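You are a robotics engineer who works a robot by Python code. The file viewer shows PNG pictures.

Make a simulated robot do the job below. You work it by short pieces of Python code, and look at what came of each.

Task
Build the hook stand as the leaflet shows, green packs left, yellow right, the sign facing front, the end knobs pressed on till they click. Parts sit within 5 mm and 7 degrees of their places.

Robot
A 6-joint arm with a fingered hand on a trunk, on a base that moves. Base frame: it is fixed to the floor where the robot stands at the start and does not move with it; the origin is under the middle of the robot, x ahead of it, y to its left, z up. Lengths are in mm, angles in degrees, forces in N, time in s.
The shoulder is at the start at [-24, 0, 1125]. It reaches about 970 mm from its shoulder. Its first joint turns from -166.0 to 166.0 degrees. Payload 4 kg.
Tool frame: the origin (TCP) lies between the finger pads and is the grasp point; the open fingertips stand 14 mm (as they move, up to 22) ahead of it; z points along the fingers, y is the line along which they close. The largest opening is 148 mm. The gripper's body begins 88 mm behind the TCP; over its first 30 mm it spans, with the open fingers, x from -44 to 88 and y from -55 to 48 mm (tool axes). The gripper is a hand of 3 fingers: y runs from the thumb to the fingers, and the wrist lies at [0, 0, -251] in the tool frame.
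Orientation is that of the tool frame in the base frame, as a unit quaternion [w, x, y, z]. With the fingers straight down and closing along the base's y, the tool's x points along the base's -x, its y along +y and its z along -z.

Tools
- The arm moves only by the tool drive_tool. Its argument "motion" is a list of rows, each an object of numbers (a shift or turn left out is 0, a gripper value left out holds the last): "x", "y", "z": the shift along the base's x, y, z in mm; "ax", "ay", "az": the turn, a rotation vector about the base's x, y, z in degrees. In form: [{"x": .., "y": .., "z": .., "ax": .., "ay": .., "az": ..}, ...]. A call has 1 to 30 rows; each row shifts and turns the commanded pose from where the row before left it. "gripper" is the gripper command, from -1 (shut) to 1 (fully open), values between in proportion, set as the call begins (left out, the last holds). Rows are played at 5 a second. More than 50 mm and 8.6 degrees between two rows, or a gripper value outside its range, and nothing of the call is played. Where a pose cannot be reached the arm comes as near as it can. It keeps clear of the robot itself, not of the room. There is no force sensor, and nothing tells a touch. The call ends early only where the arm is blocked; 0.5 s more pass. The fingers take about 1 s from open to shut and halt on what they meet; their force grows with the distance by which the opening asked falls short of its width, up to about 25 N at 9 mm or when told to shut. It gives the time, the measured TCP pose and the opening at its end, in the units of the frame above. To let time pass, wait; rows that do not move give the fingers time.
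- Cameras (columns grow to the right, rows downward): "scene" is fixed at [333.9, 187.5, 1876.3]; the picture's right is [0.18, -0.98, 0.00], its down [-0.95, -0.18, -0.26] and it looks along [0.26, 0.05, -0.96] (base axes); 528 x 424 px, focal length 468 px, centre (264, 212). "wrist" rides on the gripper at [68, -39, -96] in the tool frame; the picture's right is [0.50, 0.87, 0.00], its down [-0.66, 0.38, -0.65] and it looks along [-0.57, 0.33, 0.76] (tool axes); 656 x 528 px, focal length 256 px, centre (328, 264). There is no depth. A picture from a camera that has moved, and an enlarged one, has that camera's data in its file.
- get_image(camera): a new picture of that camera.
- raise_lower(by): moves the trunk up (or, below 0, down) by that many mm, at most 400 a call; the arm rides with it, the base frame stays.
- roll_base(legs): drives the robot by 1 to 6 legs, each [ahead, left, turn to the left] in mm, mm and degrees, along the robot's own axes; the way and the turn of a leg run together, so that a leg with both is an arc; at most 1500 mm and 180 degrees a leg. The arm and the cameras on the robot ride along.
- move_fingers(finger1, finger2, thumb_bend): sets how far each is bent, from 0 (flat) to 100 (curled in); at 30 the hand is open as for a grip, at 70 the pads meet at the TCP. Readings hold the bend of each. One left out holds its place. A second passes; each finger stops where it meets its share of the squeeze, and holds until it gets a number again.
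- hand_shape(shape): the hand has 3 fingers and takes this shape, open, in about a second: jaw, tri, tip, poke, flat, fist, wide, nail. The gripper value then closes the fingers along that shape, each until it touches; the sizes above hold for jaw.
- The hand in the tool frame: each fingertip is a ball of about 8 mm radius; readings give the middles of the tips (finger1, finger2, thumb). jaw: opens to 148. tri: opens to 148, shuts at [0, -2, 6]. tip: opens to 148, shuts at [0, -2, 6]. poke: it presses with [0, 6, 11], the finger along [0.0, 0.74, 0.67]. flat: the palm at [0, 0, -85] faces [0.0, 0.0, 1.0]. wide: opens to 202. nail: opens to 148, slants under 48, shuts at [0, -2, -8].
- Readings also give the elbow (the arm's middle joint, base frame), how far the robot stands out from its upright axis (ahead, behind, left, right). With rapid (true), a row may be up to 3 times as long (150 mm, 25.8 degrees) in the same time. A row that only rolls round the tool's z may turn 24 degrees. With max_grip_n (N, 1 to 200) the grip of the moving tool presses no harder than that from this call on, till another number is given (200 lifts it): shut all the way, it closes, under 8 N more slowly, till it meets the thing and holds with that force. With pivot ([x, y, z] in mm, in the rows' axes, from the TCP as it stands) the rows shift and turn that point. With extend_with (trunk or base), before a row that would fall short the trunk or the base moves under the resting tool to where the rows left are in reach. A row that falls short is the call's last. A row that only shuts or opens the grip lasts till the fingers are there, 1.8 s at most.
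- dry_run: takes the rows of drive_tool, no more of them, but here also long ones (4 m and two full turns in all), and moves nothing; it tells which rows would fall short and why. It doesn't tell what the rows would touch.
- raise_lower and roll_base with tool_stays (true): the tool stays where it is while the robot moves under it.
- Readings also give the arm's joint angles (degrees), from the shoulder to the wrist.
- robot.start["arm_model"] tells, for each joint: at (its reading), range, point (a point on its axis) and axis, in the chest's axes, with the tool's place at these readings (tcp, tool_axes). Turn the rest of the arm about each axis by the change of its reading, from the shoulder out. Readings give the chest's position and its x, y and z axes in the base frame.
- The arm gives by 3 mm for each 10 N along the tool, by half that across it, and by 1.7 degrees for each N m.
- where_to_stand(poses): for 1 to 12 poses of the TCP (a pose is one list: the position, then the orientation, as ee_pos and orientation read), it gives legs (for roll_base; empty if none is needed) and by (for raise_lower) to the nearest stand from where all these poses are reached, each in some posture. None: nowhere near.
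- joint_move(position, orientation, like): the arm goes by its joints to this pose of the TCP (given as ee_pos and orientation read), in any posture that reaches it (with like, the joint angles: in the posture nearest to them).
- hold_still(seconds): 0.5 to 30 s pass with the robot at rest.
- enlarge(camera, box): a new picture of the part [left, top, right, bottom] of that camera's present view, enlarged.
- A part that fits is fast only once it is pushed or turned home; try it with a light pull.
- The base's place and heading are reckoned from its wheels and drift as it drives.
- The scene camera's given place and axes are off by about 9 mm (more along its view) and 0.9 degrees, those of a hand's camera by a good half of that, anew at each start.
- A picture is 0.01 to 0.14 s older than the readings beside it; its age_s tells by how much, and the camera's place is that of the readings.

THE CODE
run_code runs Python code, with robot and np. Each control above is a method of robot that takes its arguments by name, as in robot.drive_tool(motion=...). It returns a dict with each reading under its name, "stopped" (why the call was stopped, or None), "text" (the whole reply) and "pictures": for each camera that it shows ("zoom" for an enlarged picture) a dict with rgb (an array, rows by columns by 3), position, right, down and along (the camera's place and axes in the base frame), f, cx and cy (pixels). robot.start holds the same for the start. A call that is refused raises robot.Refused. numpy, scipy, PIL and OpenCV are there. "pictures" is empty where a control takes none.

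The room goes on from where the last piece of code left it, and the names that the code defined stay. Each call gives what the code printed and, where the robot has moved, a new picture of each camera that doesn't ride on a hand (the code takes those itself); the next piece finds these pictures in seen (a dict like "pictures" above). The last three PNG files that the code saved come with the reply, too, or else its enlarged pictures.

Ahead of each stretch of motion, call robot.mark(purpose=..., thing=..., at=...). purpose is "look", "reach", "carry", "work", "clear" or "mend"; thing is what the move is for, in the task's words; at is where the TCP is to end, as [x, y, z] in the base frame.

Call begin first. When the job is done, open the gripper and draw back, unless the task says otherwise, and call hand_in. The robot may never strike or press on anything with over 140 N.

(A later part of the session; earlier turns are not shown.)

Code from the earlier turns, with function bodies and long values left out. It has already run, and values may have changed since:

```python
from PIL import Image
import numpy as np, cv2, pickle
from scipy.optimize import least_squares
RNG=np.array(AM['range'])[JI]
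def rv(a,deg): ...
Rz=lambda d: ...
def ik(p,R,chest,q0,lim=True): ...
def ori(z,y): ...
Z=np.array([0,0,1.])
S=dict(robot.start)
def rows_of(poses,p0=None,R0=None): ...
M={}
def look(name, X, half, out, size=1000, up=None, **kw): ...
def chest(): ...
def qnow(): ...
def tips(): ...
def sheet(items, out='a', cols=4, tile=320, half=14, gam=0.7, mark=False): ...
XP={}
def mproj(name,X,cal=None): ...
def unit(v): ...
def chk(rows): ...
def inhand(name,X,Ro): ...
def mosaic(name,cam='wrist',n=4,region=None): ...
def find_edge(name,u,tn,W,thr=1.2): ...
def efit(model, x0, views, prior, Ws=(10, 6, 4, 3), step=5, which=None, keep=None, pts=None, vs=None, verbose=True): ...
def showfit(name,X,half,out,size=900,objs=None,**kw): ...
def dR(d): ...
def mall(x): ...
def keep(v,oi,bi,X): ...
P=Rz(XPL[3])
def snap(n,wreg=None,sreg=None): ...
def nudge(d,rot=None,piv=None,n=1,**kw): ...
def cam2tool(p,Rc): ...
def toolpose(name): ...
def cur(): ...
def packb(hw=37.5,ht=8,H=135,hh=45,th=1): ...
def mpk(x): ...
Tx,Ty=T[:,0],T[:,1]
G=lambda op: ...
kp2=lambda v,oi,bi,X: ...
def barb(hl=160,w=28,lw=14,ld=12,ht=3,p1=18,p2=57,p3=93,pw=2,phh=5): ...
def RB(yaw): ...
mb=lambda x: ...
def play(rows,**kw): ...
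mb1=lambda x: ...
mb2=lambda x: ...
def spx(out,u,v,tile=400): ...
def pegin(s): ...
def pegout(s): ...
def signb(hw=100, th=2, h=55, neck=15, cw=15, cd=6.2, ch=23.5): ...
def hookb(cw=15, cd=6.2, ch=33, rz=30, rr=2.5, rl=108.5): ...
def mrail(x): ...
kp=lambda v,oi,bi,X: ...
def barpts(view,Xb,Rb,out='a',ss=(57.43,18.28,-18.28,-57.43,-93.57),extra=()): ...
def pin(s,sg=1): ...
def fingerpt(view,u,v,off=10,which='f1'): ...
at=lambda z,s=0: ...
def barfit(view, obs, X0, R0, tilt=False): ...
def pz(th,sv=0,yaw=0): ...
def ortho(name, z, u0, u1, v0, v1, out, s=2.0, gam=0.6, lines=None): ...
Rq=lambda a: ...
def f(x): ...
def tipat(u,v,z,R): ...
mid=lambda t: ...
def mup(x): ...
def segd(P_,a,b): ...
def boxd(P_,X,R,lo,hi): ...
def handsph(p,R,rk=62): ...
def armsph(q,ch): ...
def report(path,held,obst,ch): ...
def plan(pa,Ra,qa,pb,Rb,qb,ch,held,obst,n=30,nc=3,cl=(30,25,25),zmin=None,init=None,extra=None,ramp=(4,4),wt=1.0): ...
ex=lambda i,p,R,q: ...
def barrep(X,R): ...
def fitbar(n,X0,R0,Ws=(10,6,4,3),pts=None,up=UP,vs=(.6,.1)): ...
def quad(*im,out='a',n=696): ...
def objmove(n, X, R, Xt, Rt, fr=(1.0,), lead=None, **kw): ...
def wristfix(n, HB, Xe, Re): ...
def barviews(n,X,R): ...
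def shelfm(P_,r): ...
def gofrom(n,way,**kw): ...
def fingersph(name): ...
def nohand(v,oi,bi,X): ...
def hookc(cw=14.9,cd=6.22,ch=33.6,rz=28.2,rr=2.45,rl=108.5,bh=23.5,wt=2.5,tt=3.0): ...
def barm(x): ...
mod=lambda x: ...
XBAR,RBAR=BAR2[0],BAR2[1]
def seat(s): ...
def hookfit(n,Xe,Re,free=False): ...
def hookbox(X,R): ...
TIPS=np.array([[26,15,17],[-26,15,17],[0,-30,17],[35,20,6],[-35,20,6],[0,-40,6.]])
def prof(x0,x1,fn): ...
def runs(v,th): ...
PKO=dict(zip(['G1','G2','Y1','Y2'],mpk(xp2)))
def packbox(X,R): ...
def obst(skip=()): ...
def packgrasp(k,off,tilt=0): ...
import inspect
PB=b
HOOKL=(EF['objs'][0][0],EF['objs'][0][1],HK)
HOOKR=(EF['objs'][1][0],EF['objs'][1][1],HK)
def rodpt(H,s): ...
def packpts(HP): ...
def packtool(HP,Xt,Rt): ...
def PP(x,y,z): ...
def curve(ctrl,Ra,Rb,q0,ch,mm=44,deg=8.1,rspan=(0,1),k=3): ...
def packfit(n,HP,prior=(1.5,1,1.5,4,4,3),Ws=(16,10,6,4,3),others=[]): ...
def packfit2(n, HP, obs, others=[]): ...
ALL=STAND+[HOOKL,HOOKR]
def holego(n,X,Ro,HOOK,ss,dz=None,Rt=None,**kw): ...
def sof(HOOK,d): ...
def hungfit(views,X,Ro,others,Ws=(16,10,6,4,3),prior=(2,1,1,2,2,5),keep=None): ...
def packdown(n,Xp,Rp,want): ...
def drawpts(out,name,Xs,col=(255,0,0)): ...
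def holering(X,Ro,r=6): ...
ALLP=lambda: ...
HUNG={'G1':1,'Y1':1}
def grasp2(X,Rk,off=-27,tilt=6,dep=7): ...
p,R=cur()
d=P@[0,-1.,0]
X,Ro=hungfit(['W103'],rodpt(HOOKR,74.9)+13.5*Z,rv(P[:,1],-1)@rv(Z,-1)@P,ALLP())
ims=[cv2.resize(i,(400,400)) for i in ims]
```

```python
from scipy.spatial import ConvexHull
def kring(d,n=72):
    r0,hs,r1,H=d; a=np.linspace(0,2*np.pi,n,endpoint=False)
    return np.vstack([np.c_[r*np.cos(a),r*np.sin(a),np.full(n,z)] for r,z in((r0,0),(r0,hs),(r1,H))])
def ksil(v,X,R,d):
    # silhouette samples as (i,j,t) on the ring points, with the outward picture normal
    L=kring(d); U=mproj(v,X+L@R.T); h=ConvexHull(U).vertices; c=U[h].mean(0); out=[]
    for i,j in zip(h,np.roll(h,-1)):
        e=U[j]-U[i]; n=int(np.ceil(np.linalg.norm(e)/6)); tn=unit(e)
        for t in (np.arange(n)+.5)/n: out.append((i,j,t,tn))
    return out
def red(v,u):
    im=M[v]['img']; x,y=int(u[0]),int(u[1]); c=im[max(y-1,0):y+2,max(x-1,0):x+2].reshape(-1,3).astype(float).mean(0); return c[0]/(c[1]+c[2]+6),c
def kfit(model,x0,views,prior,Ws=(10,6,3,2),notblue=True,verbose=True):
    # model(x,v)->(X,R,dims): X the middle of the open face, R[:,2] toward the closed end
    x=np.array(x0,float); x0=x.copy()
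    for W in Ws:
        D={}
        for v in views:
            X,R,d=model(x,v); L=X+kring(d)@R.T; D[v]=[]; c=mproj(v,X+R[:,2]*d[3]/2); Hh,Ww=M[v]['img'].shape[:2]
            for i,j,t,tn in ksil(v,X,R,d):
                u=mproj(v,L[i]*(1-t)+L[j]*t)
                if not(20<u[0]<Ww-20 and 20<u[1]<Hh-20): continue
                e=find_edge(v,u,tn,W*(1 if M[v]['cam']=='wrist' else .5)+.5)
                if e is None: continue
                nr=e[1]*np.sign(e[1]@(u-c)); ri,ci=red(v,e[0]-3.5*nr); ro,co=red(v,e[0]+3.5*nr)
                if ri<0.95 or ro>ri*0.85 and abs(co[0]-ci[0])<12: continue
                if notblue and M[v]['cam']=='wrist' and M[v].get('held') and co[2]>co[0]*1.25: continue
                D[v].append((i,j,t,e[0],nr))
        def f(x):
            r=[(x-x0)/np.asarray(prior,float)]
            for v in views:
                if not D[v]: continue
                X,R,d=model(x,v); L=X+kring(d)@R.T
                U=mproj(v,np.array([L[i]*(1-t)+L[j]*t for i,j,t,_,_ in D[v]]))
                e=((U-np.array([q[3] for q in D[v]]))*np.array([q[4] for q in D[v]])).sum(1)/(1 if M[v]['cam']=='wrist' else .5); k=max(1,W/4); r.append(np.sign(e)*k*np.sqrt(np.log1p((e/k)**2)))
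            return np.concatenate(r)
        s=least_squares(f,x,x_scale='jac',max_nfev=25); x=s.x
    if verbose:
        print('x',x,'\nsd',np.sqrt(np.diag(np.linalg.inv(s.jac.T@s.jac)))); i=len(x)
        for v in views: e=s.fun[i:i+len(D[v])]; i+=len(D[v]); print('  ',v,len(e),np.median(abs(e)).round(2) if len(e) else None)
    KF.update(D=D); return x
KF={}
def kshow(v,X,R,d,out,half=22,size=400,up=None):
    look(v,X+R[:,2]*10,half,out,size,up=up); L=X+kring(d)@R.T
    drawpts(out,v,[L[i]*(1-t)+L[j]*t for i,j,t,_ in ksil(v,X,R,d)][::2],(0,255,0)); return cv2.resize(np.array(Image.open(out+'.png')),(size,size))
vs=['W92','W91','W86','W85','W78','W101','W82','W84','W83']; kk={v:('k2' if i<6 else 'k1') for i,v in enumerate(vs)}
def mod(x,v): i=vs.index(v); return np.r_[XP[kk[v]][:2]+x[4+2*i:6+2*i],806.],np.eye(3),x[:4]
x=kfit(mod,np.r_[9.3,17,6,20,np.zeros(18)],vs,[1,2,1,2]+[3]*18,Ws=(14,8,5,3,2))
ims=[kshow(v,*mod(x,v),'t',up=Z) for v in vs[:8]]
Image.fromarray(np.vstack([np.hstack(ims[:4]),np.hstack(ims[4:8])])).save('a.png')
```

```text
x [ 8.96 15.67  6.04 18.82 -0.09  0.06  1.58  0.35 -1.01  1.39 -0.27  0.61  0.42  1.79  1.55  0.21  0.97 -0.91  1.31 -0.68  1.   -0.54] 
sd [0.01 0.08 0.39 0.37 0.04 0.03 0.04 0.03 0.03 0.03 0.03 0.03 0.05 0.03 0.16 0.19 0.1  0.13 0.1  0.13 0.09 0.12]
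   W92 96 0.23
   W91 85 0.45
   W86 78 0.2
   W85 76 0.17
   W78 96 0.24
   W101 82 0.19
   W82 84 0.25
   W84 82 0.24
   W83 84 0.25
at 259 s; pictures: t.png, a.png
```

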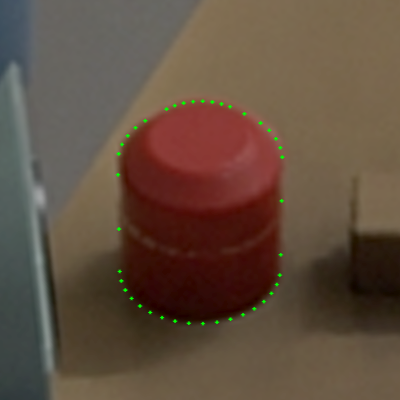

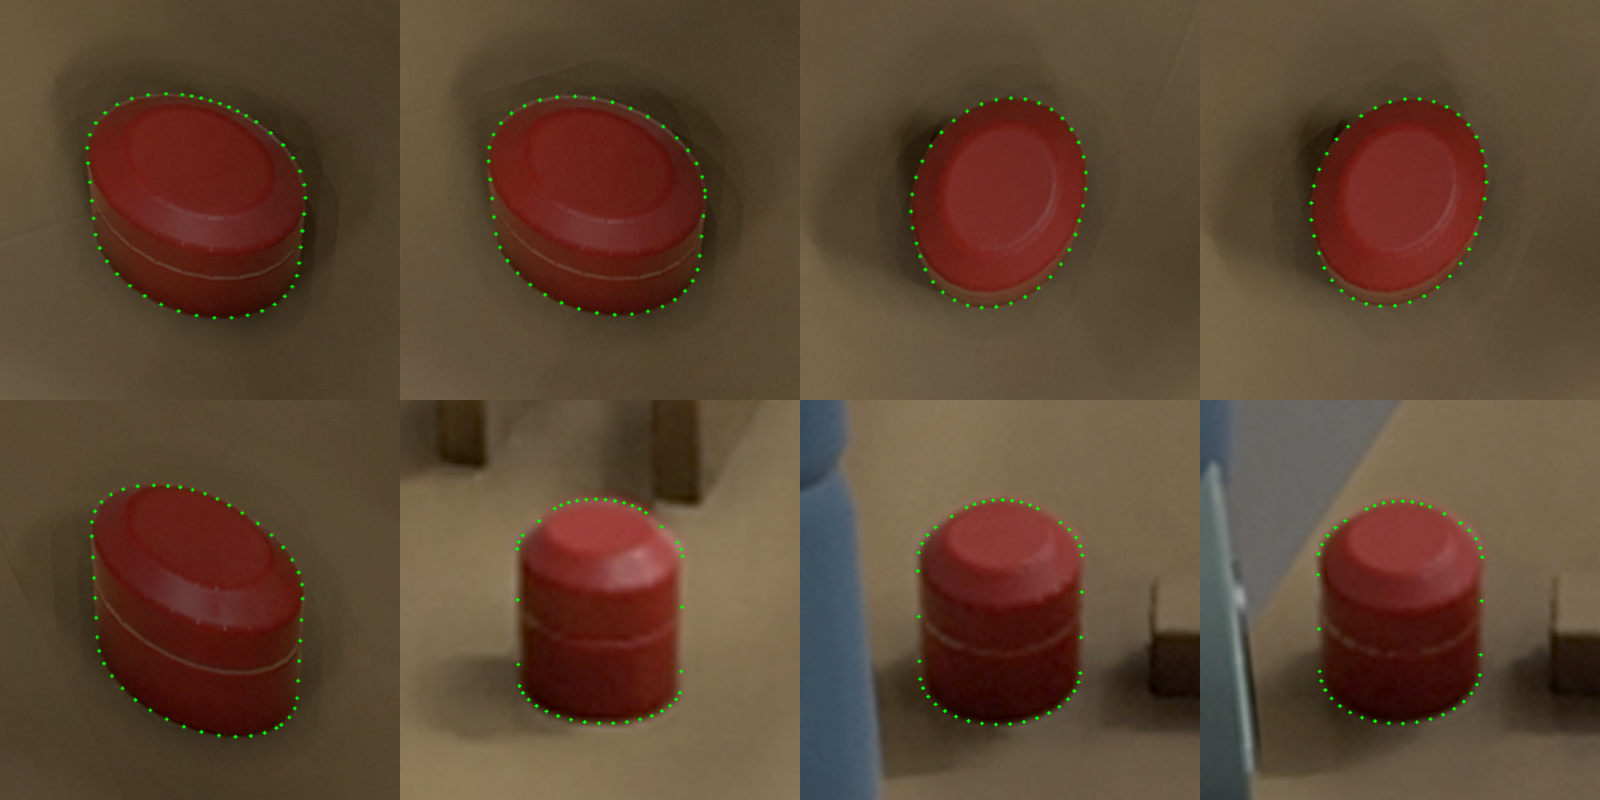

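```python
KD=np.array([9.0,15.8,6.0,18.9]); K1=np.array([617.7,262.8,806.]); K2=np.array([725.0,20.6,806.])
print('k1 uv',K1@Tx,K1@Ty,'k2',K2@Tx,K2@Ty)
mosaic('S103','scene',region=[200,150,330,300])
look('S103',K1-30*Tx,70,'a',700,up=Tx); drawpts('a','S103',[K1+a*Tx+b*Ty+9*Z for a in range(-60,41,10) for b in range(-40,41,10)],(0,255,0))
look('W84',K1-20*Tx,50,'b',700,up=Z); drawpts('b','W84',[K1+a*Tx for a in range(-60,41,5)]+[K1-20*Tx+h*Z for h in range(0,21,5)],(0,255,0))
ch=chest()
for H_,nm in((HOOKL,'L'),(HOOKR,'R')):
    for roll in range(0,360,30):
        z=H_[1][:,0]; R=rv(z,roll)@ori(z,Z); p=rodpt(H_,140)
        q,e=ik(p,R,ch,np.array([-70,49,114,-92,97,0.])); cam=P.T@R@[68,-39,0]
        print(nm,roll,q.round(),round(e,1),'cam (left,up)',cam[1:].round())
print(RNG)
```

```text
k1 uv 667.2298088347726 73.63091879307824 k2 700.1760797070526 -189.2163243646356
L 0 [-74.  47. 117. -89.  99. 166.] 0.0 cam (left,up) [ 68. -39.]
L 30 [ -74.   47.  117.  -89.   99. -164.] 0.0 cam (left,up) [78.  0.]
L 60 [ -74.   47.  117.  -89.   99. -134.] 0.0 cam (left,up) [68. 39.]
L 90 [ -74.   47.  117.  -89.   99. -104.] 0.0 cam (left,up) [39. 68.]
L 120 [-74.  47. 117. -89.  99. -74.] 0.0 cam (left,up) [-0. 78.]
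L 150 [-74.  47. 117. -89.  99. -44.] 0.0 cam (left,up) [-39.  68.]
L 180 [-74.  47. 117. -89.  99. -14.] 0.0 cam (left,up) [-68.  39.]
L 210 [-74.  47. 117. -89.  99.  16.] 0.0 cam (left,up) [-78.  -0.]
L 240 [-74.  47. 117. -89.  99.  46.] 0.0 cam (left,up) [-68. -39.]
L 270 [-74.  47. 117. -89.  99.  76.] 0.0 cam (left,up) [-39. -68.]
L 300 [-74.  47. 117. -89.  99. 106.] 0.0 cam (left,up) [  0. -78.]
L 330 [-74.  47. 117. -89.  99. 136.] 0.0 cam (left,up) [ 39. -68.]
R 0 [-75.  35. 140. -83.  95. 172.] 51.4 cam (left,up) [ 68. -39.]
R 30 [ -75.   43.  144.  -84.   98. -141.] 0.0 cam (left,up) [78.  0.]
R 60 [ -75.   43.  144.  -84.   98. -111.] 0.0 cam (left,up) [68. 39.]
R 90 [-75.  43. 144. -84.  98. -81.] 0.0 cam (left,up) [39. 68.]
R 120 [-75.  43. 144. -84.  98. -51.] 0.0 cam (left,up) [-0. 78.]
R 150 [-75.  43. 144. -84.  98. -21.] 0.0 cam (left,up) [-39.  68.]
R 180 [-75.  43. 144. -84.  98.   9.] 0.0 cam (left,up) [-68.  39.]
R 210 [-75.  43. 144. -84.  98.  39.] 0.0 cam (left,up) [-78.  -0.]
R 240 [-75.  43. 144. -84.  98.  69.] 0.0 cam (left,up) [-68. -39.]
R 270 [-75.  43. 144. -84.  98.  99.] 0.0 cam (left,up) [-39. -68.]
R 300 [-75.  43. 144. -84.  98. 129.] 0.0 cam (left,up) [  0. -78.]
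R 330 [-75.  43. 144. -84.  98. 159.] 0.0 cam (left,up) [ 39. -68.]
[[-164.  164.]
 [ -84.  118.]
 [   2.  147.]
 [-164.  164.]
 [-115.  115.]
 [-172.  172.]]
at 259 s; pictures: a.png, b.png
```

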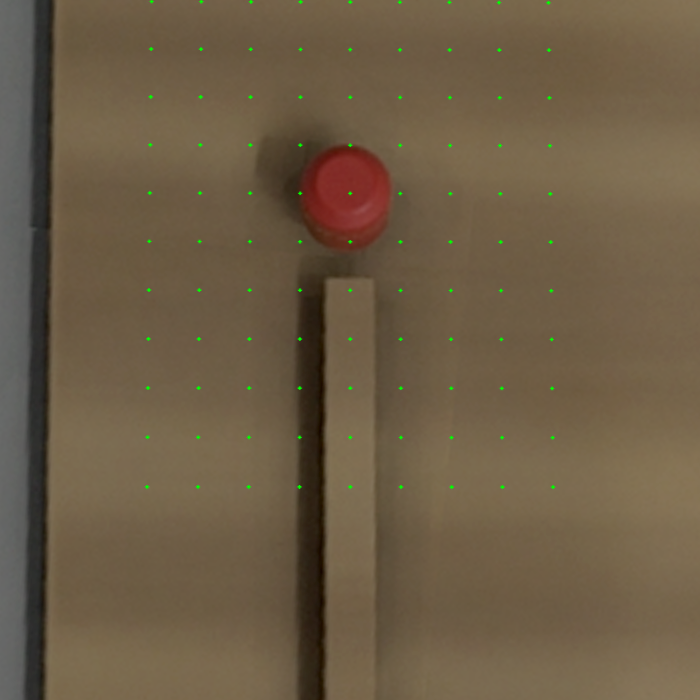

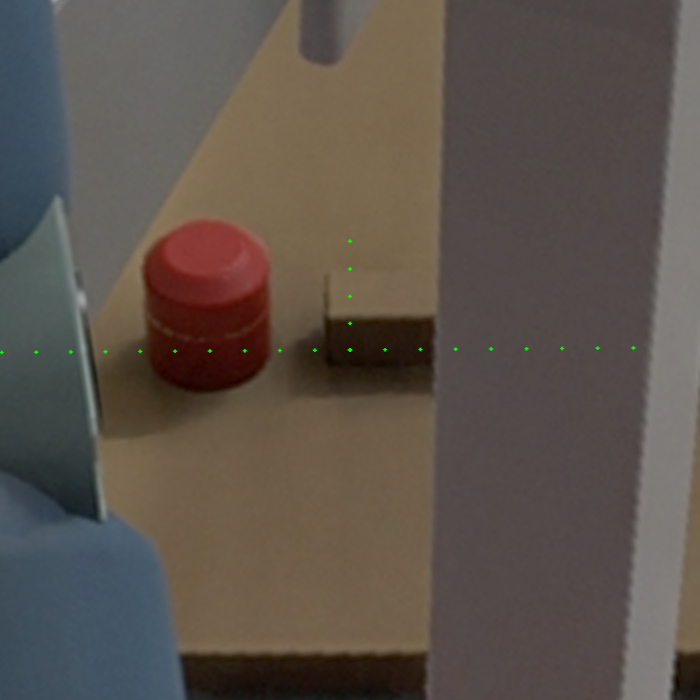

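```python
pa,R0=cur(); Rg=ori(-Z,Rz(-60)@Tx); pg=K1+17.5*Z; ph=pg+28*Z; OB=obst()
path=curve([pa,pa+12*Z-25*P[:,1],PP(-45,-230,1075),PP(70,-275,990),ph+50*Z,ph],R0,Rg,qnow(),ch)
report(path,TIPS,OB,ch)
rows=rows_of([(p,R) for p,R,q in path]); chk(rows)
```

```text
0 [ -71. -120. 1074.] q [-24.   0. 119.  -8.  60.  49.] held 20 hand 27 arm 214 self 202 shelf 69 zmin 1054 vmax 343
1 [ -61. -158. 1076.] q [-18.  -3. 121.  -7.  59.  46.] held 27 hand 26 arm 216 self 202 shelf 70 zmin 1056 vmax 304
2 [ -45. -194. 1069.] q [-11.  -4. 123.  -6.  57.  42.] held 18 hand 10 arm 208 self 202 shelf 73 zmin 1050 vmax 264
3 [ -23. -223. 1056.] q [ -4.  -2. 123.  -5.  54.  39.] held 35 hand 15 arm 196 self 202 shelf 78 zmin 1037 vmax 227
4 [   4. -244. 1036.] q [  1.   2. 122.  -3.  51.  38.] held 66 hand 51 arm 183 self 202 shelf 84 zmin 1018 vmax 196
5 [  32. -257. 1011.] q [  5.   7. 120.  -2.  47.  39.] held 84 hand 38 arm 167 self 202 shelf 88 zmin 993 vmax 172
6 [  57. -263.  980.] q [  7.  13. 118.  -1.  43.  41.] held 97 hand 39 arm 149 self 202 shelf 86 zmin 963 vmax 156
7 [  74. -262.  945.] q [  8.  19. 116.   0.  39.  44.] held 101 hand 54 arm 128 self 202 shelf 83 zmin 927 vmax 147
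8 [  85. -259.  907.] q [  8.  24. 115.   1.  34.  47.] held 100 hand 66 arm 105 self 202 shelf 72 zmin 890 vmax 143
9 [  89. -256.  867.] q [  7.  29. 115.   2.  29.  50.] held 99 hand 64 arm 86 self 202 shelf 74 zmin 850 vmax 142
10 [  89. -256.  852.] q [  7.  31. 115.   2.  27.  50.] held 98 hand 63 arm 80 self 202 shelf 79 zmin 834 vmax 141
11 rows; max 39.7 5.1
every row is in reach
fingertips at the last pose, as now bent (base frame): [[632.0, 268.0, 845.0], [614.0, 249.0, 845.0], [607.0, 274.0, 845.0]]
at 259 s; pictures: scene
```

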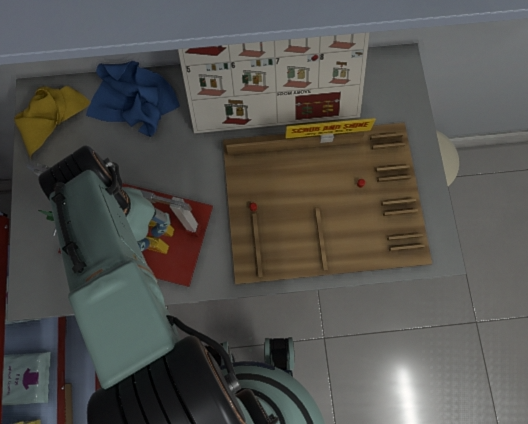

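```python
path=curve([pa,pa+12*Z-25*P[:,1],PP(-70,-250,1085),PP(60,-295,1000),ph+50*Z,ph],R0,Rg,qnow(),ch)
report(path,TIPS,OB,ch)
rows=rows_of([(p,R) for p,R,q in path]); chk(rows)
robot.mark(purpose='reach',thing='end knob (left)',at=[float(v) for v in pg])
play(rows,gripper=G(38))
snap('104',sreg=[0,90,270,300])
x=kfit(lambda x,v:(K1+x,np.eye(3),KD),np.zeros(3),['W104'],[3,3,2],Ws=(20,12,6,3,2)); Xk=K1+x
print(inhand('W104',Xk,np.eye(3))[0]); kshow('W104',Xk,np.eye(3),KD,'a',half=50,size=800); showfit('S104',XBAR-60*P[:,0]-30*Z,170,'b',objs=ALLP())
```

```text
0 [ -72. -121. 1074.] q [-24.  -0. 119.  -8.  60.  49.] held 22 hand 27 arm 215 self 202 shelf 69 zmin 1054 vmax 343
1 [ -69. -163. 1079.] q [-18.  -4. 123.  -7.  59.  46.] held 33 hand 32 arm 220 self 202 shelf 74 zmin 1059 vmax 302
2 [ -59. -204. 1076.] q [-11.  -7. 126.  -6.  57.  42.] held 36 hand 23 arm 217 self 202 shelf 80 zmin 1056 vmax 259
3 [ -40. -240. 1064.] q [ -3.  -6. 126.  -4.  55.  38.] held 53 hand 31 arm 209 self 202 shelf 85 zmin 1045 vmax 217
4 [ -11. -264. 1045.] q [  4.  -1. 125.  -3.  51.  36.] held 80 hand 60 arm 197 self 202 shelf 90 zmin 1026 vmax 183
5 [  20. -276. 1018.] q [  7.   5. 122.  -2.  47.  37.] held 102 hand 49 arm 180 self 202 shelf 93 zmin 1000 vmax 159
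6 [  48. -278.  986.] q [  9.  11. 120.  -1.  43.  39.] held 107 hand 42 arm 159 self 202 shelf 91 zmin 968 vmax 145
7 [  69. -272.  950.] q [  9.  17. 117.   0.  39.  43.] held 109 hand 53 arm 134 self 202 shelf 89 zmin 932 vmax 140
8 [  83. -263.  910.] q [  8.  23. 116.   1.  34.  47.] held 103 hand 67 arm 109 self 202 shelf 74 zmin 893 vmax 141
9 [  89. -257.  869.] q [  8.  29. 115.   2.  29.  50.] held 99 hand 64 arm 86 self 202 shelf 74 zmin 851 vmax 142
10 [  89. -256.  852.] q [  7.  31. 115.   2.  27.  50.] held 98 hand 63 arm 80 self 202 shelf 79 zmin 834 vmax 141
11 rows; max 42.6 5.1
every row is in reach
fingertips at the last pose, as now bent (base frame): [[632.0, 268.0, 845.0], [614.0, 249.0, 845.0], [607.0, 274.0, 845.0]]
t 261.9 p [617.19 263.18 850.07] z [0.001, 0.004, -1.0] y [0.727, -0.686, -0.002] gap 38.1 q [  7.5  31.3 114.4   2.7  26.7  49.8] stop None
x [-2.71 -0.56 -0.94] 
sd [0.05 0.15 0.25]
   W104 89 0.33
[-2.37 -0.87 45.  ]
at 262 s; pictures: scene, a.png, b.png
```

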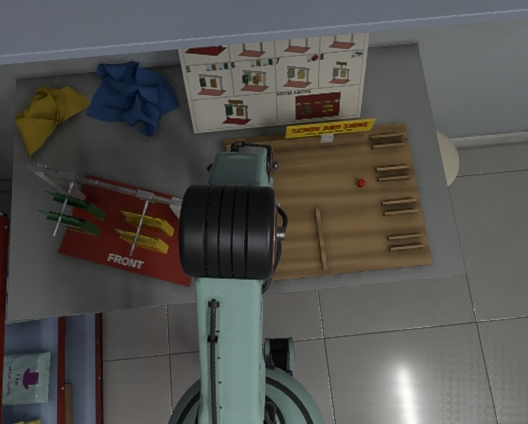

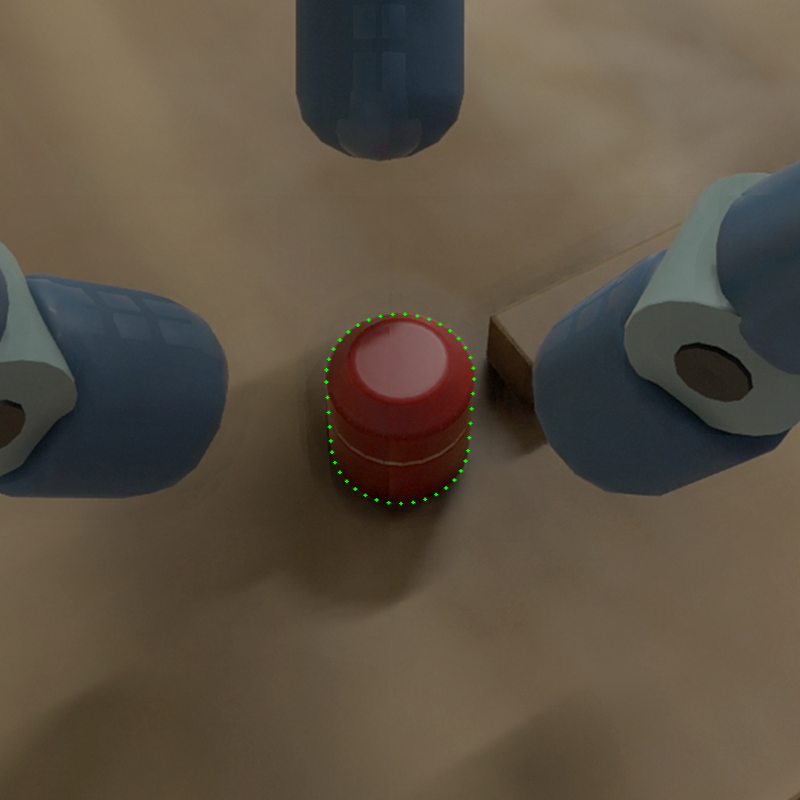

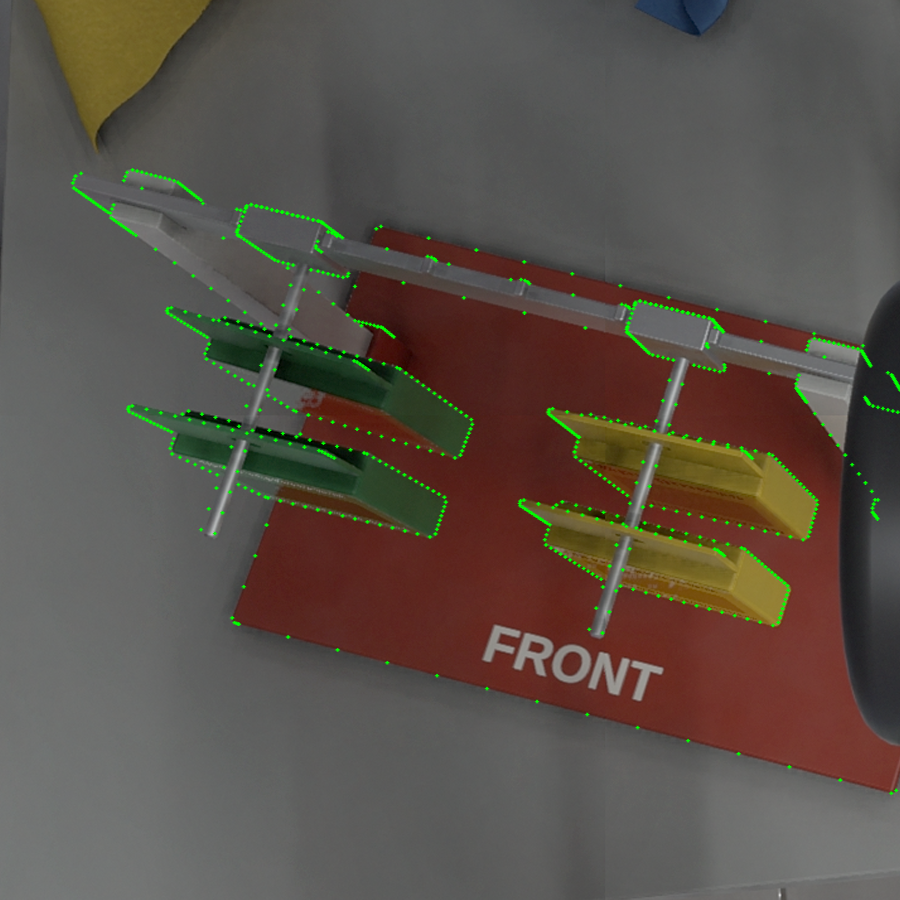

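```python
p,R=cur(); print((tips()-p)@R)
p,R=toolpose('W104'); Rt=ori(-Z,Rz(-60)@Tx); pt=Xk+17.3*Z; d=pt-p
gofrom('104',[(p+d*[1,1,.45],Rt),(p+d*[1,1,.85],Rt),(pt,Rt)],gripper=G(28))
snap('105'); p,R=toolpose('W105'); X0=p+R@[0,0,17.3]
x=kfit(lambda x,v:(X0+x,np.eye(3),KD),np.zeros(3),['W105'],[2,2,2],Ws=(14,8,5,3,2)); Xk=X0+x
print(inhand('W105',Xk,np.eye(3))[0]); kshow('W105',Xk,np.eye(3),KD,'a',half=40,size=800); p,R=cur(); print((tips()-p)@R)
```

```text
[[ 23.1  13.5   6. ]
 [-23.1  14.4   6.2]
 [ -0.3 -26.9   5.3]]
t 262.9 p [617.17 262.64 823.41] z [0.002, 0.005, -1.0] y [0.727, -0.686, -0.002] gap 26.6 q [  7.5  34.9 114.4   3.1  23.1  49.3] stop None
x [-0.77  0.67  2.66] 
sd [0.04 0.14 0.18]
   W105 64 0.19
[-0.03 -1.02 14.65]
[[ 14.    8.5   3.2]
 [-14.9   7.5   4.6]
 [  0.2 -18.8   4.3]]
at 263 s; pictures: scene, a.png
```

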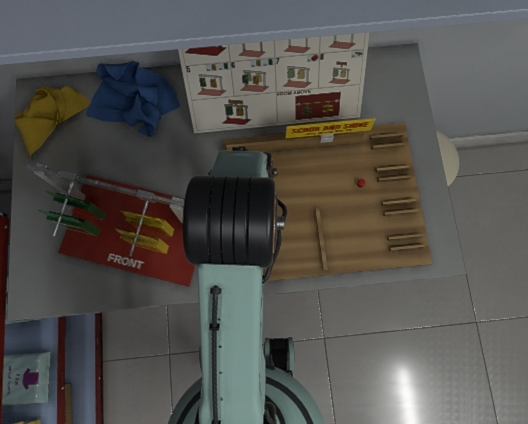

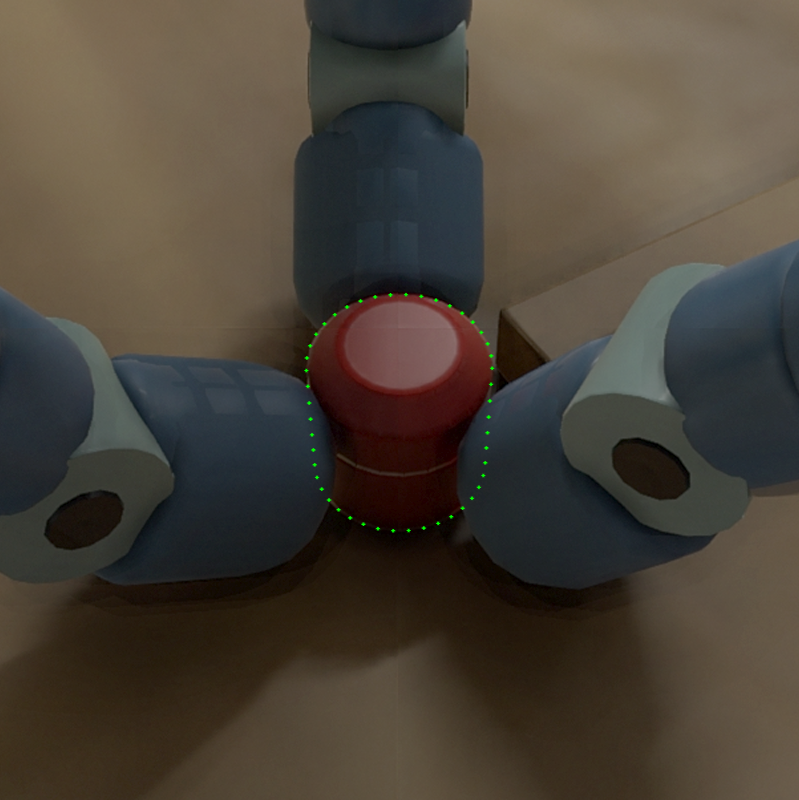

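```python
p,R=cur(); d=2.3*Z-0.9*R[:,1]
play([dict(x=d[0],y=d[1],z=d[2])])
p,R=cur(); print((tips()-p)@R)
play([{}],gripper=-1,max_grip_n=18)
p,R=cur(); print((tips()-p)@R,S['bend'])
snap('106'); M['W106']['held']=True; p,R=toolpose('W106'); X0=p+R@[0,0,17]
x=kfit(lambda x,v:(X0+x[:3],dR(x[3:]),KD),np.zeros(6),['W106'],[2,2,2,2,2,.01],Ws=(10,6,4,3,2)); Xk=X0+x[:3]
print(inhand('W106',Xk,np.eye(3))[0]); kshow('W106',Xk,dR(x[3:]),KD,'a',half=30,size=900)
```

```text
t 263.6 p [616.07 263.88 824.43] z [0.001, 0.003, -1.0] y [0.728, -0.685, -0.001] gap 27.2 q [  7.4  34.5 114.6   3.   23.3  49.5] stop None
[[ 18.8  10.3   6. ]
 [-19.   11.4   5.1]
 [  0.3 -22.3   5.2]]
t 264.9 p [616.17 263.9  824.42] z [0.002, 0.003, -1.0] y [0.728, -0.686, -0.001] gap 12.3 q [  7.4  34.5 114.6   3.   23.3  49.5] stop None
[[ 12.1   7.2   5.7]
 [-12.7   7.6   5.1]
 [ -0.2 -13.2   5.4]] [67.0, 67.0, 66.0]
x [ 0.95 -0.15  0.07  1.74 -0.1   0.  ] 
sd [0.14 0.17 0.35 1.44 0.74 0.01]
   W106 42 0.18
[ 0.55  0.8  16.93]
at 265 s; pictures: scene, a.png
```

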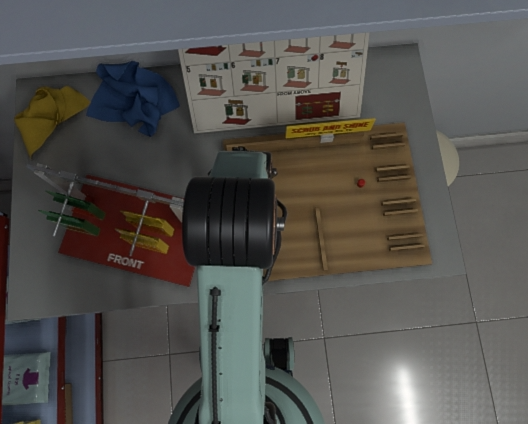

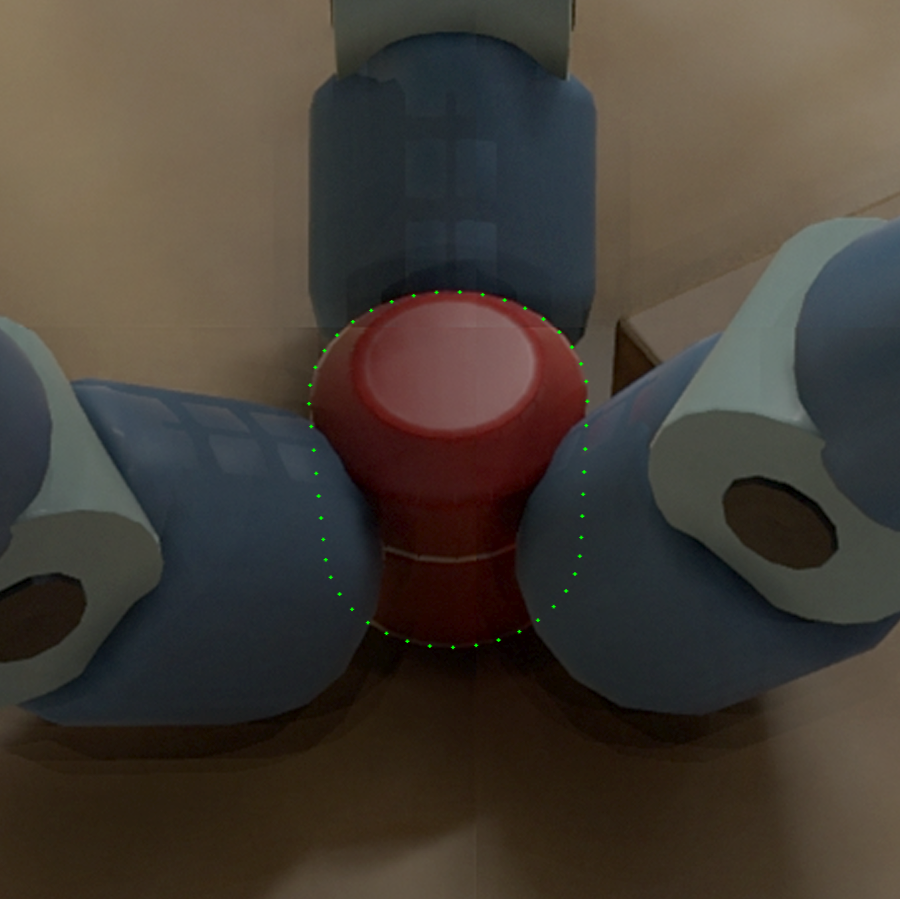

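```python
HKN=np.array([.55,.8,16.9]); KPTS=np.array([[9*np.cos(a),9*np.sin(a),z] for a in np.linspace(0,6.28,6,endpoint=False) for z in(-2,17)])
def knobtool(HOOK,s,HKN,Rk=np.eye(3)):
    z=HOOK[1][:,0]; R=ori(z,P[:,1]); return rodpt(HOOK,s)-R@HKN,R
p0,R0=cur(); pa=p0+35*Z; ch=chest(); OB=obst()
pb,Rb=knobtool(HOOKL,140,HKN); qa=ik(pa,R0,ch,qnow())[0]; qb=ik(pb,Rb,ch,np.array([-74,47,117,-89,99,76.]))[0]; print(qa,qb)
path=plan(pa,R0,qa,pb,Rb,qb,ch,KPTS,OB,cl=(45,35,30),nc=3,init=[[10,-5,135,0,50,50],[-25,-15,145,-20,70,60],[-70,25,135,-75,85,70]]); report(path,KPTS,OB,ch)
```

```text
[  7.44  30.03 115.02   2.52  27.32  50.  ] [-75.84  47.03 116.49 -86.86 100.04  75.95]
cost 526 rows 23
0 [  77. -267.  867.] q [  8.  28. 117.   1.  29.  50.] held 130 hand 68 arm 85 self 191 shelf 77 zmin 850 vmax 137
1 [  48. -292.  888.] q [  9.  24. 121.  -4.  32.  49.] held 143 hand 56 arm 95 self 191 shelf 84 zmin 870 vmax 130
2 [  15. -309.  911.] q [  9.  19. 125.  -9.  36.  48.] held 156 hand 39 arm 101 self 191 shelf 97 zmin 893 vmax 133
3 [ -17. -315.  934.] q [  6.  15. 128. -14.  41.  48.] held 162 hand 34 arm 101 self 191 shelf 113 zmin 915 vmax 146
4 [ -42. -311.  954.] q [  2.  11. 130. -18.  46.  49.] held 160 hand 41 arm 98 self 191 shelf 127 zmin 935 vmax 166
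5 [ -61. -300.  970.] q [ -4.   9. 132. -22.  50.  50.] held 151 hand 56 arm 97 self 191 shelf 135 zmin 951 vmax 189
6 [ -76. -286.  985.] q [-11.   7. 133. -25.  55.  51.] held 142 hand 46 arm 103 self 191 shelf 140 zmin 966 vmax 214
7 [ -89. -269.  998.] q [-18.   6. 133. -28.  59.  53.] held 132 hand 49 arm 116 self 191 shelf 147 zmin 979 vmax 239
8 [-100. -252. 1009.] q [-25.   6. 133. -31.  63.  55.] held 125 hand 46 arm 121 self 191 shelf 156 zmin 990 vmax 277
9 [-110. -235. 1019.] q [-33.   6. 133. -34.  67.  57.] held 118 hand 35 arm 127 self 191 shelf 168 zmin 1001 vmax 314
10 [-119. -219. 1029.] q [-40.   7. 133. -36.  71.  58.] held 106 hand 36 arm 132 self 191 shelf 183 zmin 1010 vmax 348
11 [-127. -205. 1037.] q [-46.   9. 133. -39.  74.  60.] held 96 hand 39 arm 141 self 191 shelf 198 zmin 1019 vmax 378
12 [-133. -191. 1046.] q [-52.  11. 133. -42.  78.  61.] held 87 hand 37 arm 154 self 191 shelf 208 zmin 1028 vmax 404
13 [-138. -175. 1054.] q [-57.  13. 133. -45.  81.  63.] held 80 hand 38 arm 170 self 191 shelf 219 zmin 1037 vmax 426
14 [-143. -158. 1061.] q [-62.  15. 133. -49.  84.  64.] held 71 hand 40 arm 187 self 191 shelf 232 zmin 1045 vmax 446
15 [-147. -137. 1068.] q [-67.  18. 132. -52.  87.  66.] held 64 hand 35 arm 200 self 191 shelf 245 zmin 1053 vmax 463
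16 [-152. -113. 1073.] q [-71.  21. 132. -56.  90.  67.] held 51 hand 36 arm 214 self 191 shelf 258 zmin 1059 vmax 478
17 [-158.  -86. 1077.] q [-74.  25. 131. -60.  93.  68.] held 43 hand 45 arm 228 self 191 shelf 271 zmin 1064 vmax 492
18 [-164.  -54. 1076.] q [-77.  29. 129. -65.  96.  70.] held 49 hand 64 arm 240 self 190 shelf 280 zmin 1065 vmax 506
19 [-170.  -16. 1071.] q [-79.  34. 126. -71.  98.  72.] held 68 hand 76 arm 248 self 188 shelf 285 zmin 1060 vmax 521
20 [-171.   25. 1056.] q [-79.  39. 123. -78.  99.  74.] held 60 hand 59 arm 248 self 186 shelf 285 zmin 1047 vmax 537
21 [-163.   63. 1036.] q [-77.  45. 118. -84. 100.  75.] held 30 hand 58 arm 236 self 185 shelf 280 zmin 1027 vmax 552
22 [-157.   76. 1026.] q [-76.  47. 116. -87. 100.  76.] held 24 hand 58 arm 228 self 185 shelf 276 zmin 1017 vmax 557
at 265 s; pictures: none, as the robot has not moved
```

```python
pb,Rb=knobtool(HOOKL,130,HKN); qb=ik(pb,Rb,ch,qb)[0]
path=plan(pa,R0,qa,pb,Rb,qb,ch,KPTS,OB,cl=(45,38,30),nc=3,init=[[10,-5,135,0,50,50],[-25,-15,145,-20,70,60],[-70,25,135,-75,85,70]]); report(path,KPTS,OB,ch)
rows=rows_of([(p0+8*Z,R0),(p0+20*Z,R0),(pa,R0)]+[(p,R) for p,R,q in path]); chk(rows)
```

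```text
cost 527 rows 23
0 [  79. -267.  867.] q [  8.  28. 117.  -0.  28.  50.] held 131 hand 68 arm 85 self 191 shelf 77 zmin 850 vmax 138
1 [  52. -294.  887.] q [  9.  24. 120.  -7.  31.  50.] held 146 hand 56 arm 92 self 191 shelf 83 zmin 869 vmax 130
2 [  23. -313.  908.] q [  8.  20. 124. -14.  35.  51.] held 161 hand 42 arm 95 self 191 shelf 95 zmin 890 vmax 131
3 [  -3. -322.  928.] q [  6.  16. 127. -19.  39.  52.] held 169 hand 38 arm 93 self 191 shelf 108 zmin 909 vmax 140
4 [ -25. -322.  945.] q [  2.  13. 130. -24.  44.  53.] held 169 hand 40 arm 88 self 191 shelf 119 zmin 925 vmax 155
5 [ -43. -314.  959.] q [ -3.  11. 131. -28.  48.  54.] held 162 hand 51 arm 83 self 191 shelf 130 zmin 940 vmax 175
6 [ -58. -302.  972.] q [-10.  10. 133. -31.  53.  56.] held 152 hand 46 arm 84 self 191 shelf 137 zmin 953 vmax 198
7 [ -72. -286.  984.] q [-17.  10. 133. -34.  58.  58.] held 140 hand 44 arm 93 self 191 shelf 145 zmin 965 vmax 231
8 [ -86. -269.  995.] q [-24.  10. 134. -36.  62.  59.] held 131 hand 47 arm 96 self 191 shelf 155 zmin 976 vmax 270
9 [ -98. -252. 1005.] q [-31.  10. 134. -38.  66.  61.] held 125 hand 39 arm 101 self 191 shelf 165 zmin 986 vmax 307
10 [-110. -236. 1015.] q [-38.  11. 134. -40.  70.  63.] held 118 hand 38 arm 105 self 191 shelf 176 zmin 997 vmax 342
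11 [-120. -220. 1025.] q [-45.  12. 134. -42.  74.  64.] held 106 hand 39 arm 117 self 191 shelf 188 zmin 1007 vmax 372
12 [-129. -203. 1034.] q [-51.  13. 134. -44.  78.  66.] held 96 hand 43 arm 135 self 191 shelf 202 zmin 1017 vmax 399
13 [-137. -185. 1044.] q [-57.  15. 134. -47.  81.  67.] held 86 hand 42 arm 157 self 191 shelf 216 zmin 1027 vmax 423
14 [-144. -165. 1053.] q [-63.  17. 134. -49.  84.  68.] held 77 hand 45 arm 179 self 191 shelf 231 zmin 1037 vmax 443
15 [-151. -142. 1061.] q [-68.  20. 133. -52.  88.  70.] held 67 hand 39 arm 199 self 191 shelf 247 zmin 1046 vmax 461
16 [-157. -116. 1067.] q [-72.  22. 132. -56.  90.  71.] held 52 hand 39 arm 217 self 191 shelf 262 zmin 1053 vmax 478
17 [-164.  -86. 1071.] q [-75.  26. 131. -60.  93.  72.] held 43 hand 49 arm 232 self 191 shelf 275 zmin 1058 vmax 493
18 [-169.  -52. 1072.] q [-78.  30. 129. -65.  95.  73.] held 50 hand 70 arm 243 self 190 shelf 283 zmin 1060 vmax 508
19 [-171.  -13. 1066.] q [-79.  34. 126. -71.  98.  74.] held 70 hand 74 arm 248 self 188 shelf 285 zmin 1056 vmax 524
20 [-167.   28. 1054.] q [-78.  40. 122. -78.  99.  75.] held 54 hand 55 arm 243 self 187 shelf 282 zmin 1044 vmax 539
21 [-154.   63. 1035.] q [-76.  45. 118. -85. 100.  76.] held 21 hand 51 arm 227 self 186 shelf 274 zmin 1026 vmax 550
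22 [-147.   76. 1026.] q [-75.  47. 117. -88. 100.  76.] held 14 hand 51 arm 218 self 186 shelf 270 zmin 1017 vmax 553
26 rows; max 42.4 7.8
would fall short: row 18, 19, 20 (row 18: the arm would meet the robot's body; short by 19.0 mm and 6.0 degrees; another posture of the arm reaches the last pose; with extend_with the robot looks for a place from which the rows are in reach)
fingertips at the last pose, as now bent (base frame): [[406.0, 614.0, 1015.0], [406.0, 615.0, 1039.0], [404.0, 594.0, 1027.0]]
at 265 s; pictures: scene
```

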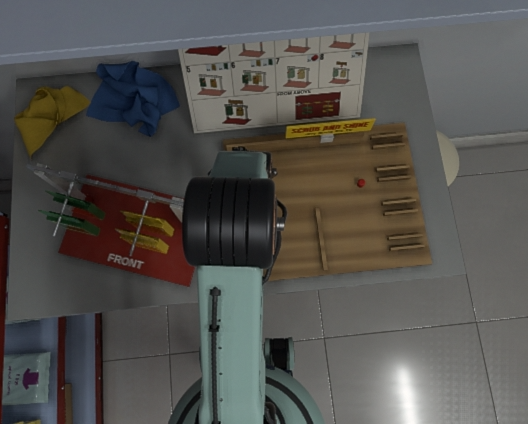

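```python
print(ch[0] if isinstance(ch,tuple) else ch, S['elbow'])
for i,(p,R,q) in enumerate(path):
    if 9<=i<=20: print(i+4,(p-251*R[:,2]).round(),R[:,2].round(2),(p+R@[68,-39,-105]).round())
print(robot.start['arm_model'])
def tryposes(poses):
    r=robot.dry_run(motion=rows_of(poses)); return r['text'].split('\n')[0]
pR,RR=knobtool(HOOKR,130,HKN)
base=[(pa,R0)]+[(p,R) for p,R,q in path[:11:2]]
print(tryposes(base+[(pb,Rb),(pR,RR)]))
```

```text
[ 141.4  184.8 1129.7] [445.0, 240.6, 1376.6]
13 [ 409.  444. 1191.] [ 0.09 -0.66 -0.74] [ 369.  387. 1041.]
14 [ 376.  470. 1188.] [ 0.17 -0.7  -0.69] [ 346.  398. 1042.]
15 [ 343.  492. 1184.] [ 0.27 -0.72 -0.64] [ 324.  407. 1043.]
16 [ 309.  510. 1179.] [ 0.37 -0.73 -0.58] [ 305.  415. 1044.]
17 [ 275.  524. 1173.] [ 0.48 -0.71 -0.52] [ 289.  422. 1044.]
18 [ 243.  536. 1166.] [ 0.59 -0.67 -0.45] [ 275.  430. 1043.]
19 [ 213.  546. 1157.] [ 0.68 -0.62 -0.38] [ 264.  439. 1041.]
20 [ 185.  555. 1146.] [ 0.77 -0.55 -0.32] [ 256.  451. 1038.]
21 [ 161.  563. 1132.] [ 0.85 -0.46 -0.24] [ 251.  466. 1033.]
22 [ 142.  573. 1115.] [ 0.91 -0.37 -0.17] [ 249.  486. 1024.]
23 [ 131.  587. 1091.] [ 0.96 -0.26 -0.1 ] [ 254.  511. 1010.]
24 [ 131.  602. 1063.] [ 0.99 -0.16 -0.04] [266. 539. 990.]
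{'at': [-9.09, -0.11, 0.0, 124.16, -1.61, 48.45, -79.92], 'range': [[-164.0, 164.0], [-84.0, 118.0], [0.0, 0.0], [2.0, 147.0], [-164.0, 164.0], [-115.0, 115.0], [-172.0, 172.0]], 'point': [[30.0, 0.0, -167.5], [30.0, 0.0, 0.0], [29.8, 0.0, 112.3], [66.8, 5.9, 374.5], [178.3, 23.7, 344.0], [370.6, 54.5, 212.4], [379.9, 54.5, 143.0]], 'axis': [[0.0, 0.0, -1.0], [-0.1581, 0.9874, 0.0], [0.0, 0.0, 0.0], [-0.1581, 0.9874, 0.0], [0.8181, 0.131, -0.56], [-0.1735, 0.9846, -0.0233], [0.1323, -0.0001, -0.9912]], 'slides': [False, False, False, False, False, False, False], 'tcp': [403.8, 54.5, -36.0], 'tool_axes': [[-0.9912, -0.0001, -0.1323], [0.0, 1.0, -0.0001], [0.1323, -0.0001, -0.9912]]}
every row is in reach
at 265 s; pictures: scene
```

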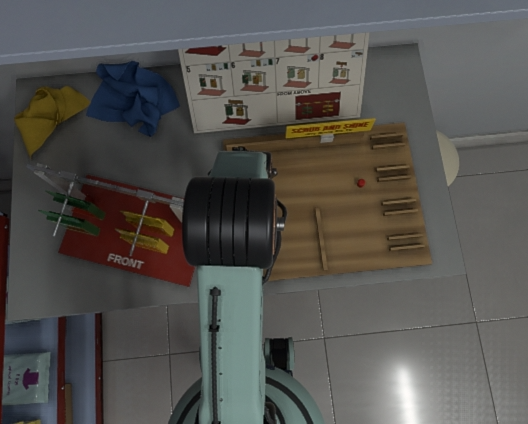

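```python
def tryrows(rows):
    return robot.dry_run(motion=rows[:30])['text'].split('\n')[0]
for i in (13,14,15,16,17): print(i,tryposes(base+[(pb,Rb),path[i][:2]])[:150])
alts={}
for nm,ctrl,rs in [('a',[pa,pa+60*Z-20*P[:,0],PP(-60,-300,1010),PP(-165,-190,1035),PP(-185,-50,1035),PP(-180,60,1028),pb],(0.05,1)),
                   ('b',[pa,pa+60*Z-20*P[:,0],PP(-60,-300,1010),PP(-165,-190,1035),PP(-185,-50,1035),PP(-180,60,1028),pb],(0.35,1))]:
    pt=curve(ctrl,R0,Rb,qa,ch,rspan=rs); alts[nm]=pt; report(pt,KPTS,OB,ch); print(tryrows(rows_of([(p0+8*Z,R0),(p0+20*Z,R0),(pa,R0)]+[(p,R) for p,R,q in pt])))
```

```text
13 every row is in reach
14 every row is in reach
15 every row is in reach
16 every row is in reach
17 every row is in reach
ik err 0.815796804798458
ik err 2.9693785000773
0 [  82. -256.  875.] q [  7.  27. 116.   2.  29.  50.] held 123 hand 60 arm 85 self 191 shelf 75 zmin 858 vmax 144
1 [  59. -260.  910.] q [  6.  20. 121.  -4.  30.  55.] held 116 hand 41 arm 88 self 191 shelf 87 zmin 893 vmax 155
2 [  30. -266.  940.] q [  2.  13. 127. -16.  31.  64.] held 114 hand 4 arm 93 self 191 shelf 115 zmin 922 vmax 172
3 [   2. -270.  962.] q [ -3.   8. 133. -28.  33.  73.] held 116 hand -8 arm 104 self 191 shelf 138 zmin 943 vmax 188
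4 [ -24. -272.  979.] q [ -9.   3. 138. -38.  36.  82.] held 112 hand 25 arm 120 self 191 shelf 159 zmin 960 vmax 205
5 [ -49. -270.  993.] q [-16.  -1. 142. -46.  41.  90.] held 113 hand 30 arm 137 self 191 shelf 184 zmin 974 vmax 223
6 [ -73. -263. 1005.] q [-26.  -3. 145. -51.  47.  97.] held 118 hand 43 arm 144 self 191 shelf 207 zmin 986 vmax 247
7 [ -95. -251. 1015.] q [-36.  -3. 147. -53.  54. 103.] held 122 hand 54 arm 149 self 191 shelf 227 zmin 996 vmax 282
8 [-114. -236. 1021.] q [-45.   0. 147. -54.  61. 107.] held 119 hand 41 arm 154 self 192 shelf 240 zmin 1003 vmax 317
9 [-131. -217. 1026.] q [-54.   4. 147. -54.  66. 110.] held 109 hand 43 arm 165 self 191 shelf 246 zmin 1009 vmax 350
10 [-145. -197. 1030.] q [-61.   9. 145. -54.  71. 111.] held 98 hand 37 arm 179 self 191 shelf 250 zmin 1013 vmax 382
11 [-156. -174. 1032.] q [-67.  14. 143. -54.  76. 111.] held 86 hand 38 arm 194 self 191 shelf 258 zmin 1016 vmax 411
12 [-165. -151. 1033.] q [-71.  19. 140. -55.  80. 110.] held 77 hand 35 arm 210 self 191 shelf 267 zmin 1019 vmax 437
13 [-171. -125. 1034.] q [-74.  24. 137. -56.  84. 107.] held 59 hand 42 arm 225 self 191 shelf 275 zmin 1021 vmax 460
14 [-176.  -99. 1034.] q [-77.  29. 134. -59.  88. 104.] held 46 hand 55 arm 239 self 191 shelf 280 zmin 1022 vmax 480
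15 [-179.  -71. 1034.] q [-78.  33. 131. -62.  91. 100.] held 44 hand 70 arm 245 self 191 shelf 284 zmin 1022 vmax 497
16 [-181.  -42. 1033.] q [-79.  37. 128. -66.  94.  96.] held 54 hand 81 arm 251 self 191 shelf 287 zmin 1022 vmax 513
17 [-181.   -9. 1032.] q [-80.  40. 124. -71.  97.  91.] held 72 hand 77 arm 254 self 189 shelf 289 zmin 1021 vmax 528
18 [-177.   28. 1030.] q [-79.  44. 121. -77.  99.  84.] held 59 hand 70 arm 250 self 187 shelf 288 zmin 1020 vmax 543
19 [-160.   66. 1027.] q [-76.  46. 117. -85. 100.  78.] held 27 hand 58 arm 232 self 186 shelf 278 zmin 1018 vmax 555
20 [-147.   76. 1026.] q [-75.  47. 117. -88. 100.  76.] held 14 hand 51 arm 218 self 186 shelf 270 zmin 1017 vmax 553
would fall short: row 12, 15, 16, 17, 18, 19, 20, 21, 22, 23, 24 (row 12: joint 3 at its end (1 is at the shoulder); short by 26.0 mm and 8.0 degrees; another posture of the arm reaches the last pose; with extend_with the robot looks for a place from which the rows are in reach)
0 [  82. -256.  875.] q [  7.  27. 116.   2.  29.  50.] held 123 hand 60 arm 85 self 191 shelf 75 zmin 858 vmax 144
1 [  59. -260.  910.] q [  7.  21. 121.   2.  31.  50.] held 116 hand 49 arm 98 self 191 shelf 86 zmin 893 vmax 148
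2 [  30. -266.  940.] q [  7.  14. 126.   2.  33.  51.] held 114 hand 26 arm 116 self 191 shelf 113 zmin 923 vmax 152
3 [  -4. -271.  966.] q [  7.   7. 131.   2.  35.  51.] held 114 hand 15 arm 138 self 191 shelf 131 zmin 949 vmax 159
4 [ -40. -271.  988.] q [  6.  -0. 136.   2.  37.  53.] held 113 hand 32 arm 160 self 191 shelf 150 zmin 971 vmax 171
5 [ -76. -262. 1006.] q [  0.  -7. 140.  -2.  39.  59.] held 117 hand 61 arm 177 self 191 shelf 163 zmin 989 vmax 196
6 [-101. -247. 1017.] q [-10. -11. 142. -13.  42.  73.] held 123 hand 57 arm 187 self 191 shelf 174 zmin 999 vmax 232
7 [-119. -231. 1023.] q [-22. -11. 143. -22.  46.  86.] held 116 hand 61 arm 190 self 191 shelf 186 zmin 1004 vmax 265
8 [-133. -214. 1027.] q [-32. -10. 143. -29.  51.  95.] held 106 hand 45 arm 190 self 191 shelf 200 zmin 1008 vmax 295
9 [-144. -198. 1029.] q [-41.  -7. 142. -34.  56. 102.] held 98 hand 36 arm 186 self 191 shelf 216 zmin 1010 vmax 322
10 [-153. -181. 1031.] q [-49.  -3. 140. -37.  60. 107.] held 91 hand 36 arm 186 self 191 shelf 230 zmin 1012 vmax 348
11 [-160. -164. 1033.] q [-55.   2. 138. -40.  65. 109.] held 84 hand 26 arm 190 self 191 shelf 240 zmin 1014 vmax 383
12 [-166. -147. 1033.] q [-60.   7. 136. -42.  69. 110.] held 76 hand 19 arm 197 self 191 shelf 242 zmin 1015 vmax 415
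13 [-170. -131. 1034.] q [-64.  11. 133. -44.  73. 110.] held 66 hand 22 arm 207 self 191 shelf 243 zmin 1016 vmax 443
14 [-174. -114. 1034.] q [-68.  16. 131. -47.  77. 109.] held 55 hand 32 arm 210 self 191 shelf 248 zmin 1017 vmax 468
15 [-176.  -97. 1034.] q [-70.  21. 129. -49.  81. 107.] held 47 hand 45 arm 214 self 191 shelf 254 zmin 1018 vmax 490
16 [-178.  -80. 1034.] q [-73.  25. 127. -52.  84. 105.] held 45 hand 60 arm 219 self 191 shelf 262 zmin 1019 vmax 508
17 [-180.  -62. 1034.] q [-75.  29. 125. -55.  87. 102.] held 46 hand 66 arm 226 self 191 shelf 270 zmin 1020 vmax 523
18 [-180.  -44. 1033.] q [-76.  32. 123. -58.  90.  99.] held 52 hand 74 arm 233 self 191 shelf 275 zmin 1020 vmax 535
19 [-181.  -25. 1032.] q [-77.  36. 122. -62.  93.  96.] held 62 hand 77 arm 240 self 191 shelf 279 zmin 1020 vmax 543
20 [-181.   -5. 1032.] q [-78.  39. 120. -66.  95.  92.] held 75 hand 72 arm 246 self 190 shelf 283 zmin 1020 vmax 550
21 [-179.   17. 1030.] q [-79.  42. 119. -71.  97.  88.] held 69 hand 69 arm 249 self 188 shelf 285 zmin 1020 vmax 555
22 [-174.   41. 1029.] q [-78.  44. 118. -77.  99.  83.] held 48 hand 66 arm 245 self 187 shelf 285 zmin 1019 vmax 558
23 [-159.   67. 1027.] q [-76.  46. 117. -84. 100.  78.] held 26 hand 57 arm 231 self 186 shelf 278 zmin 1018 vmax 557
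24 [-147.   76. 1026.] q [-75.  47. 117. -88. 100.  76.] held 14 hand 51 arm 218 self 186 shelf 270 zmin 1017 vmax 553
would fall short: row 16, 17, 18, 19, 20, 21, 22, 23, 24, 25, 26, 27, 28 (row 16: the arm would meet the robot's body; short by 7.0 mm and 3.0 degrees; another posture of the arm reaches the last pose; with extend_with the robot looks for a place from which the rows are in reach)
at 265 s; pictures: scene
```

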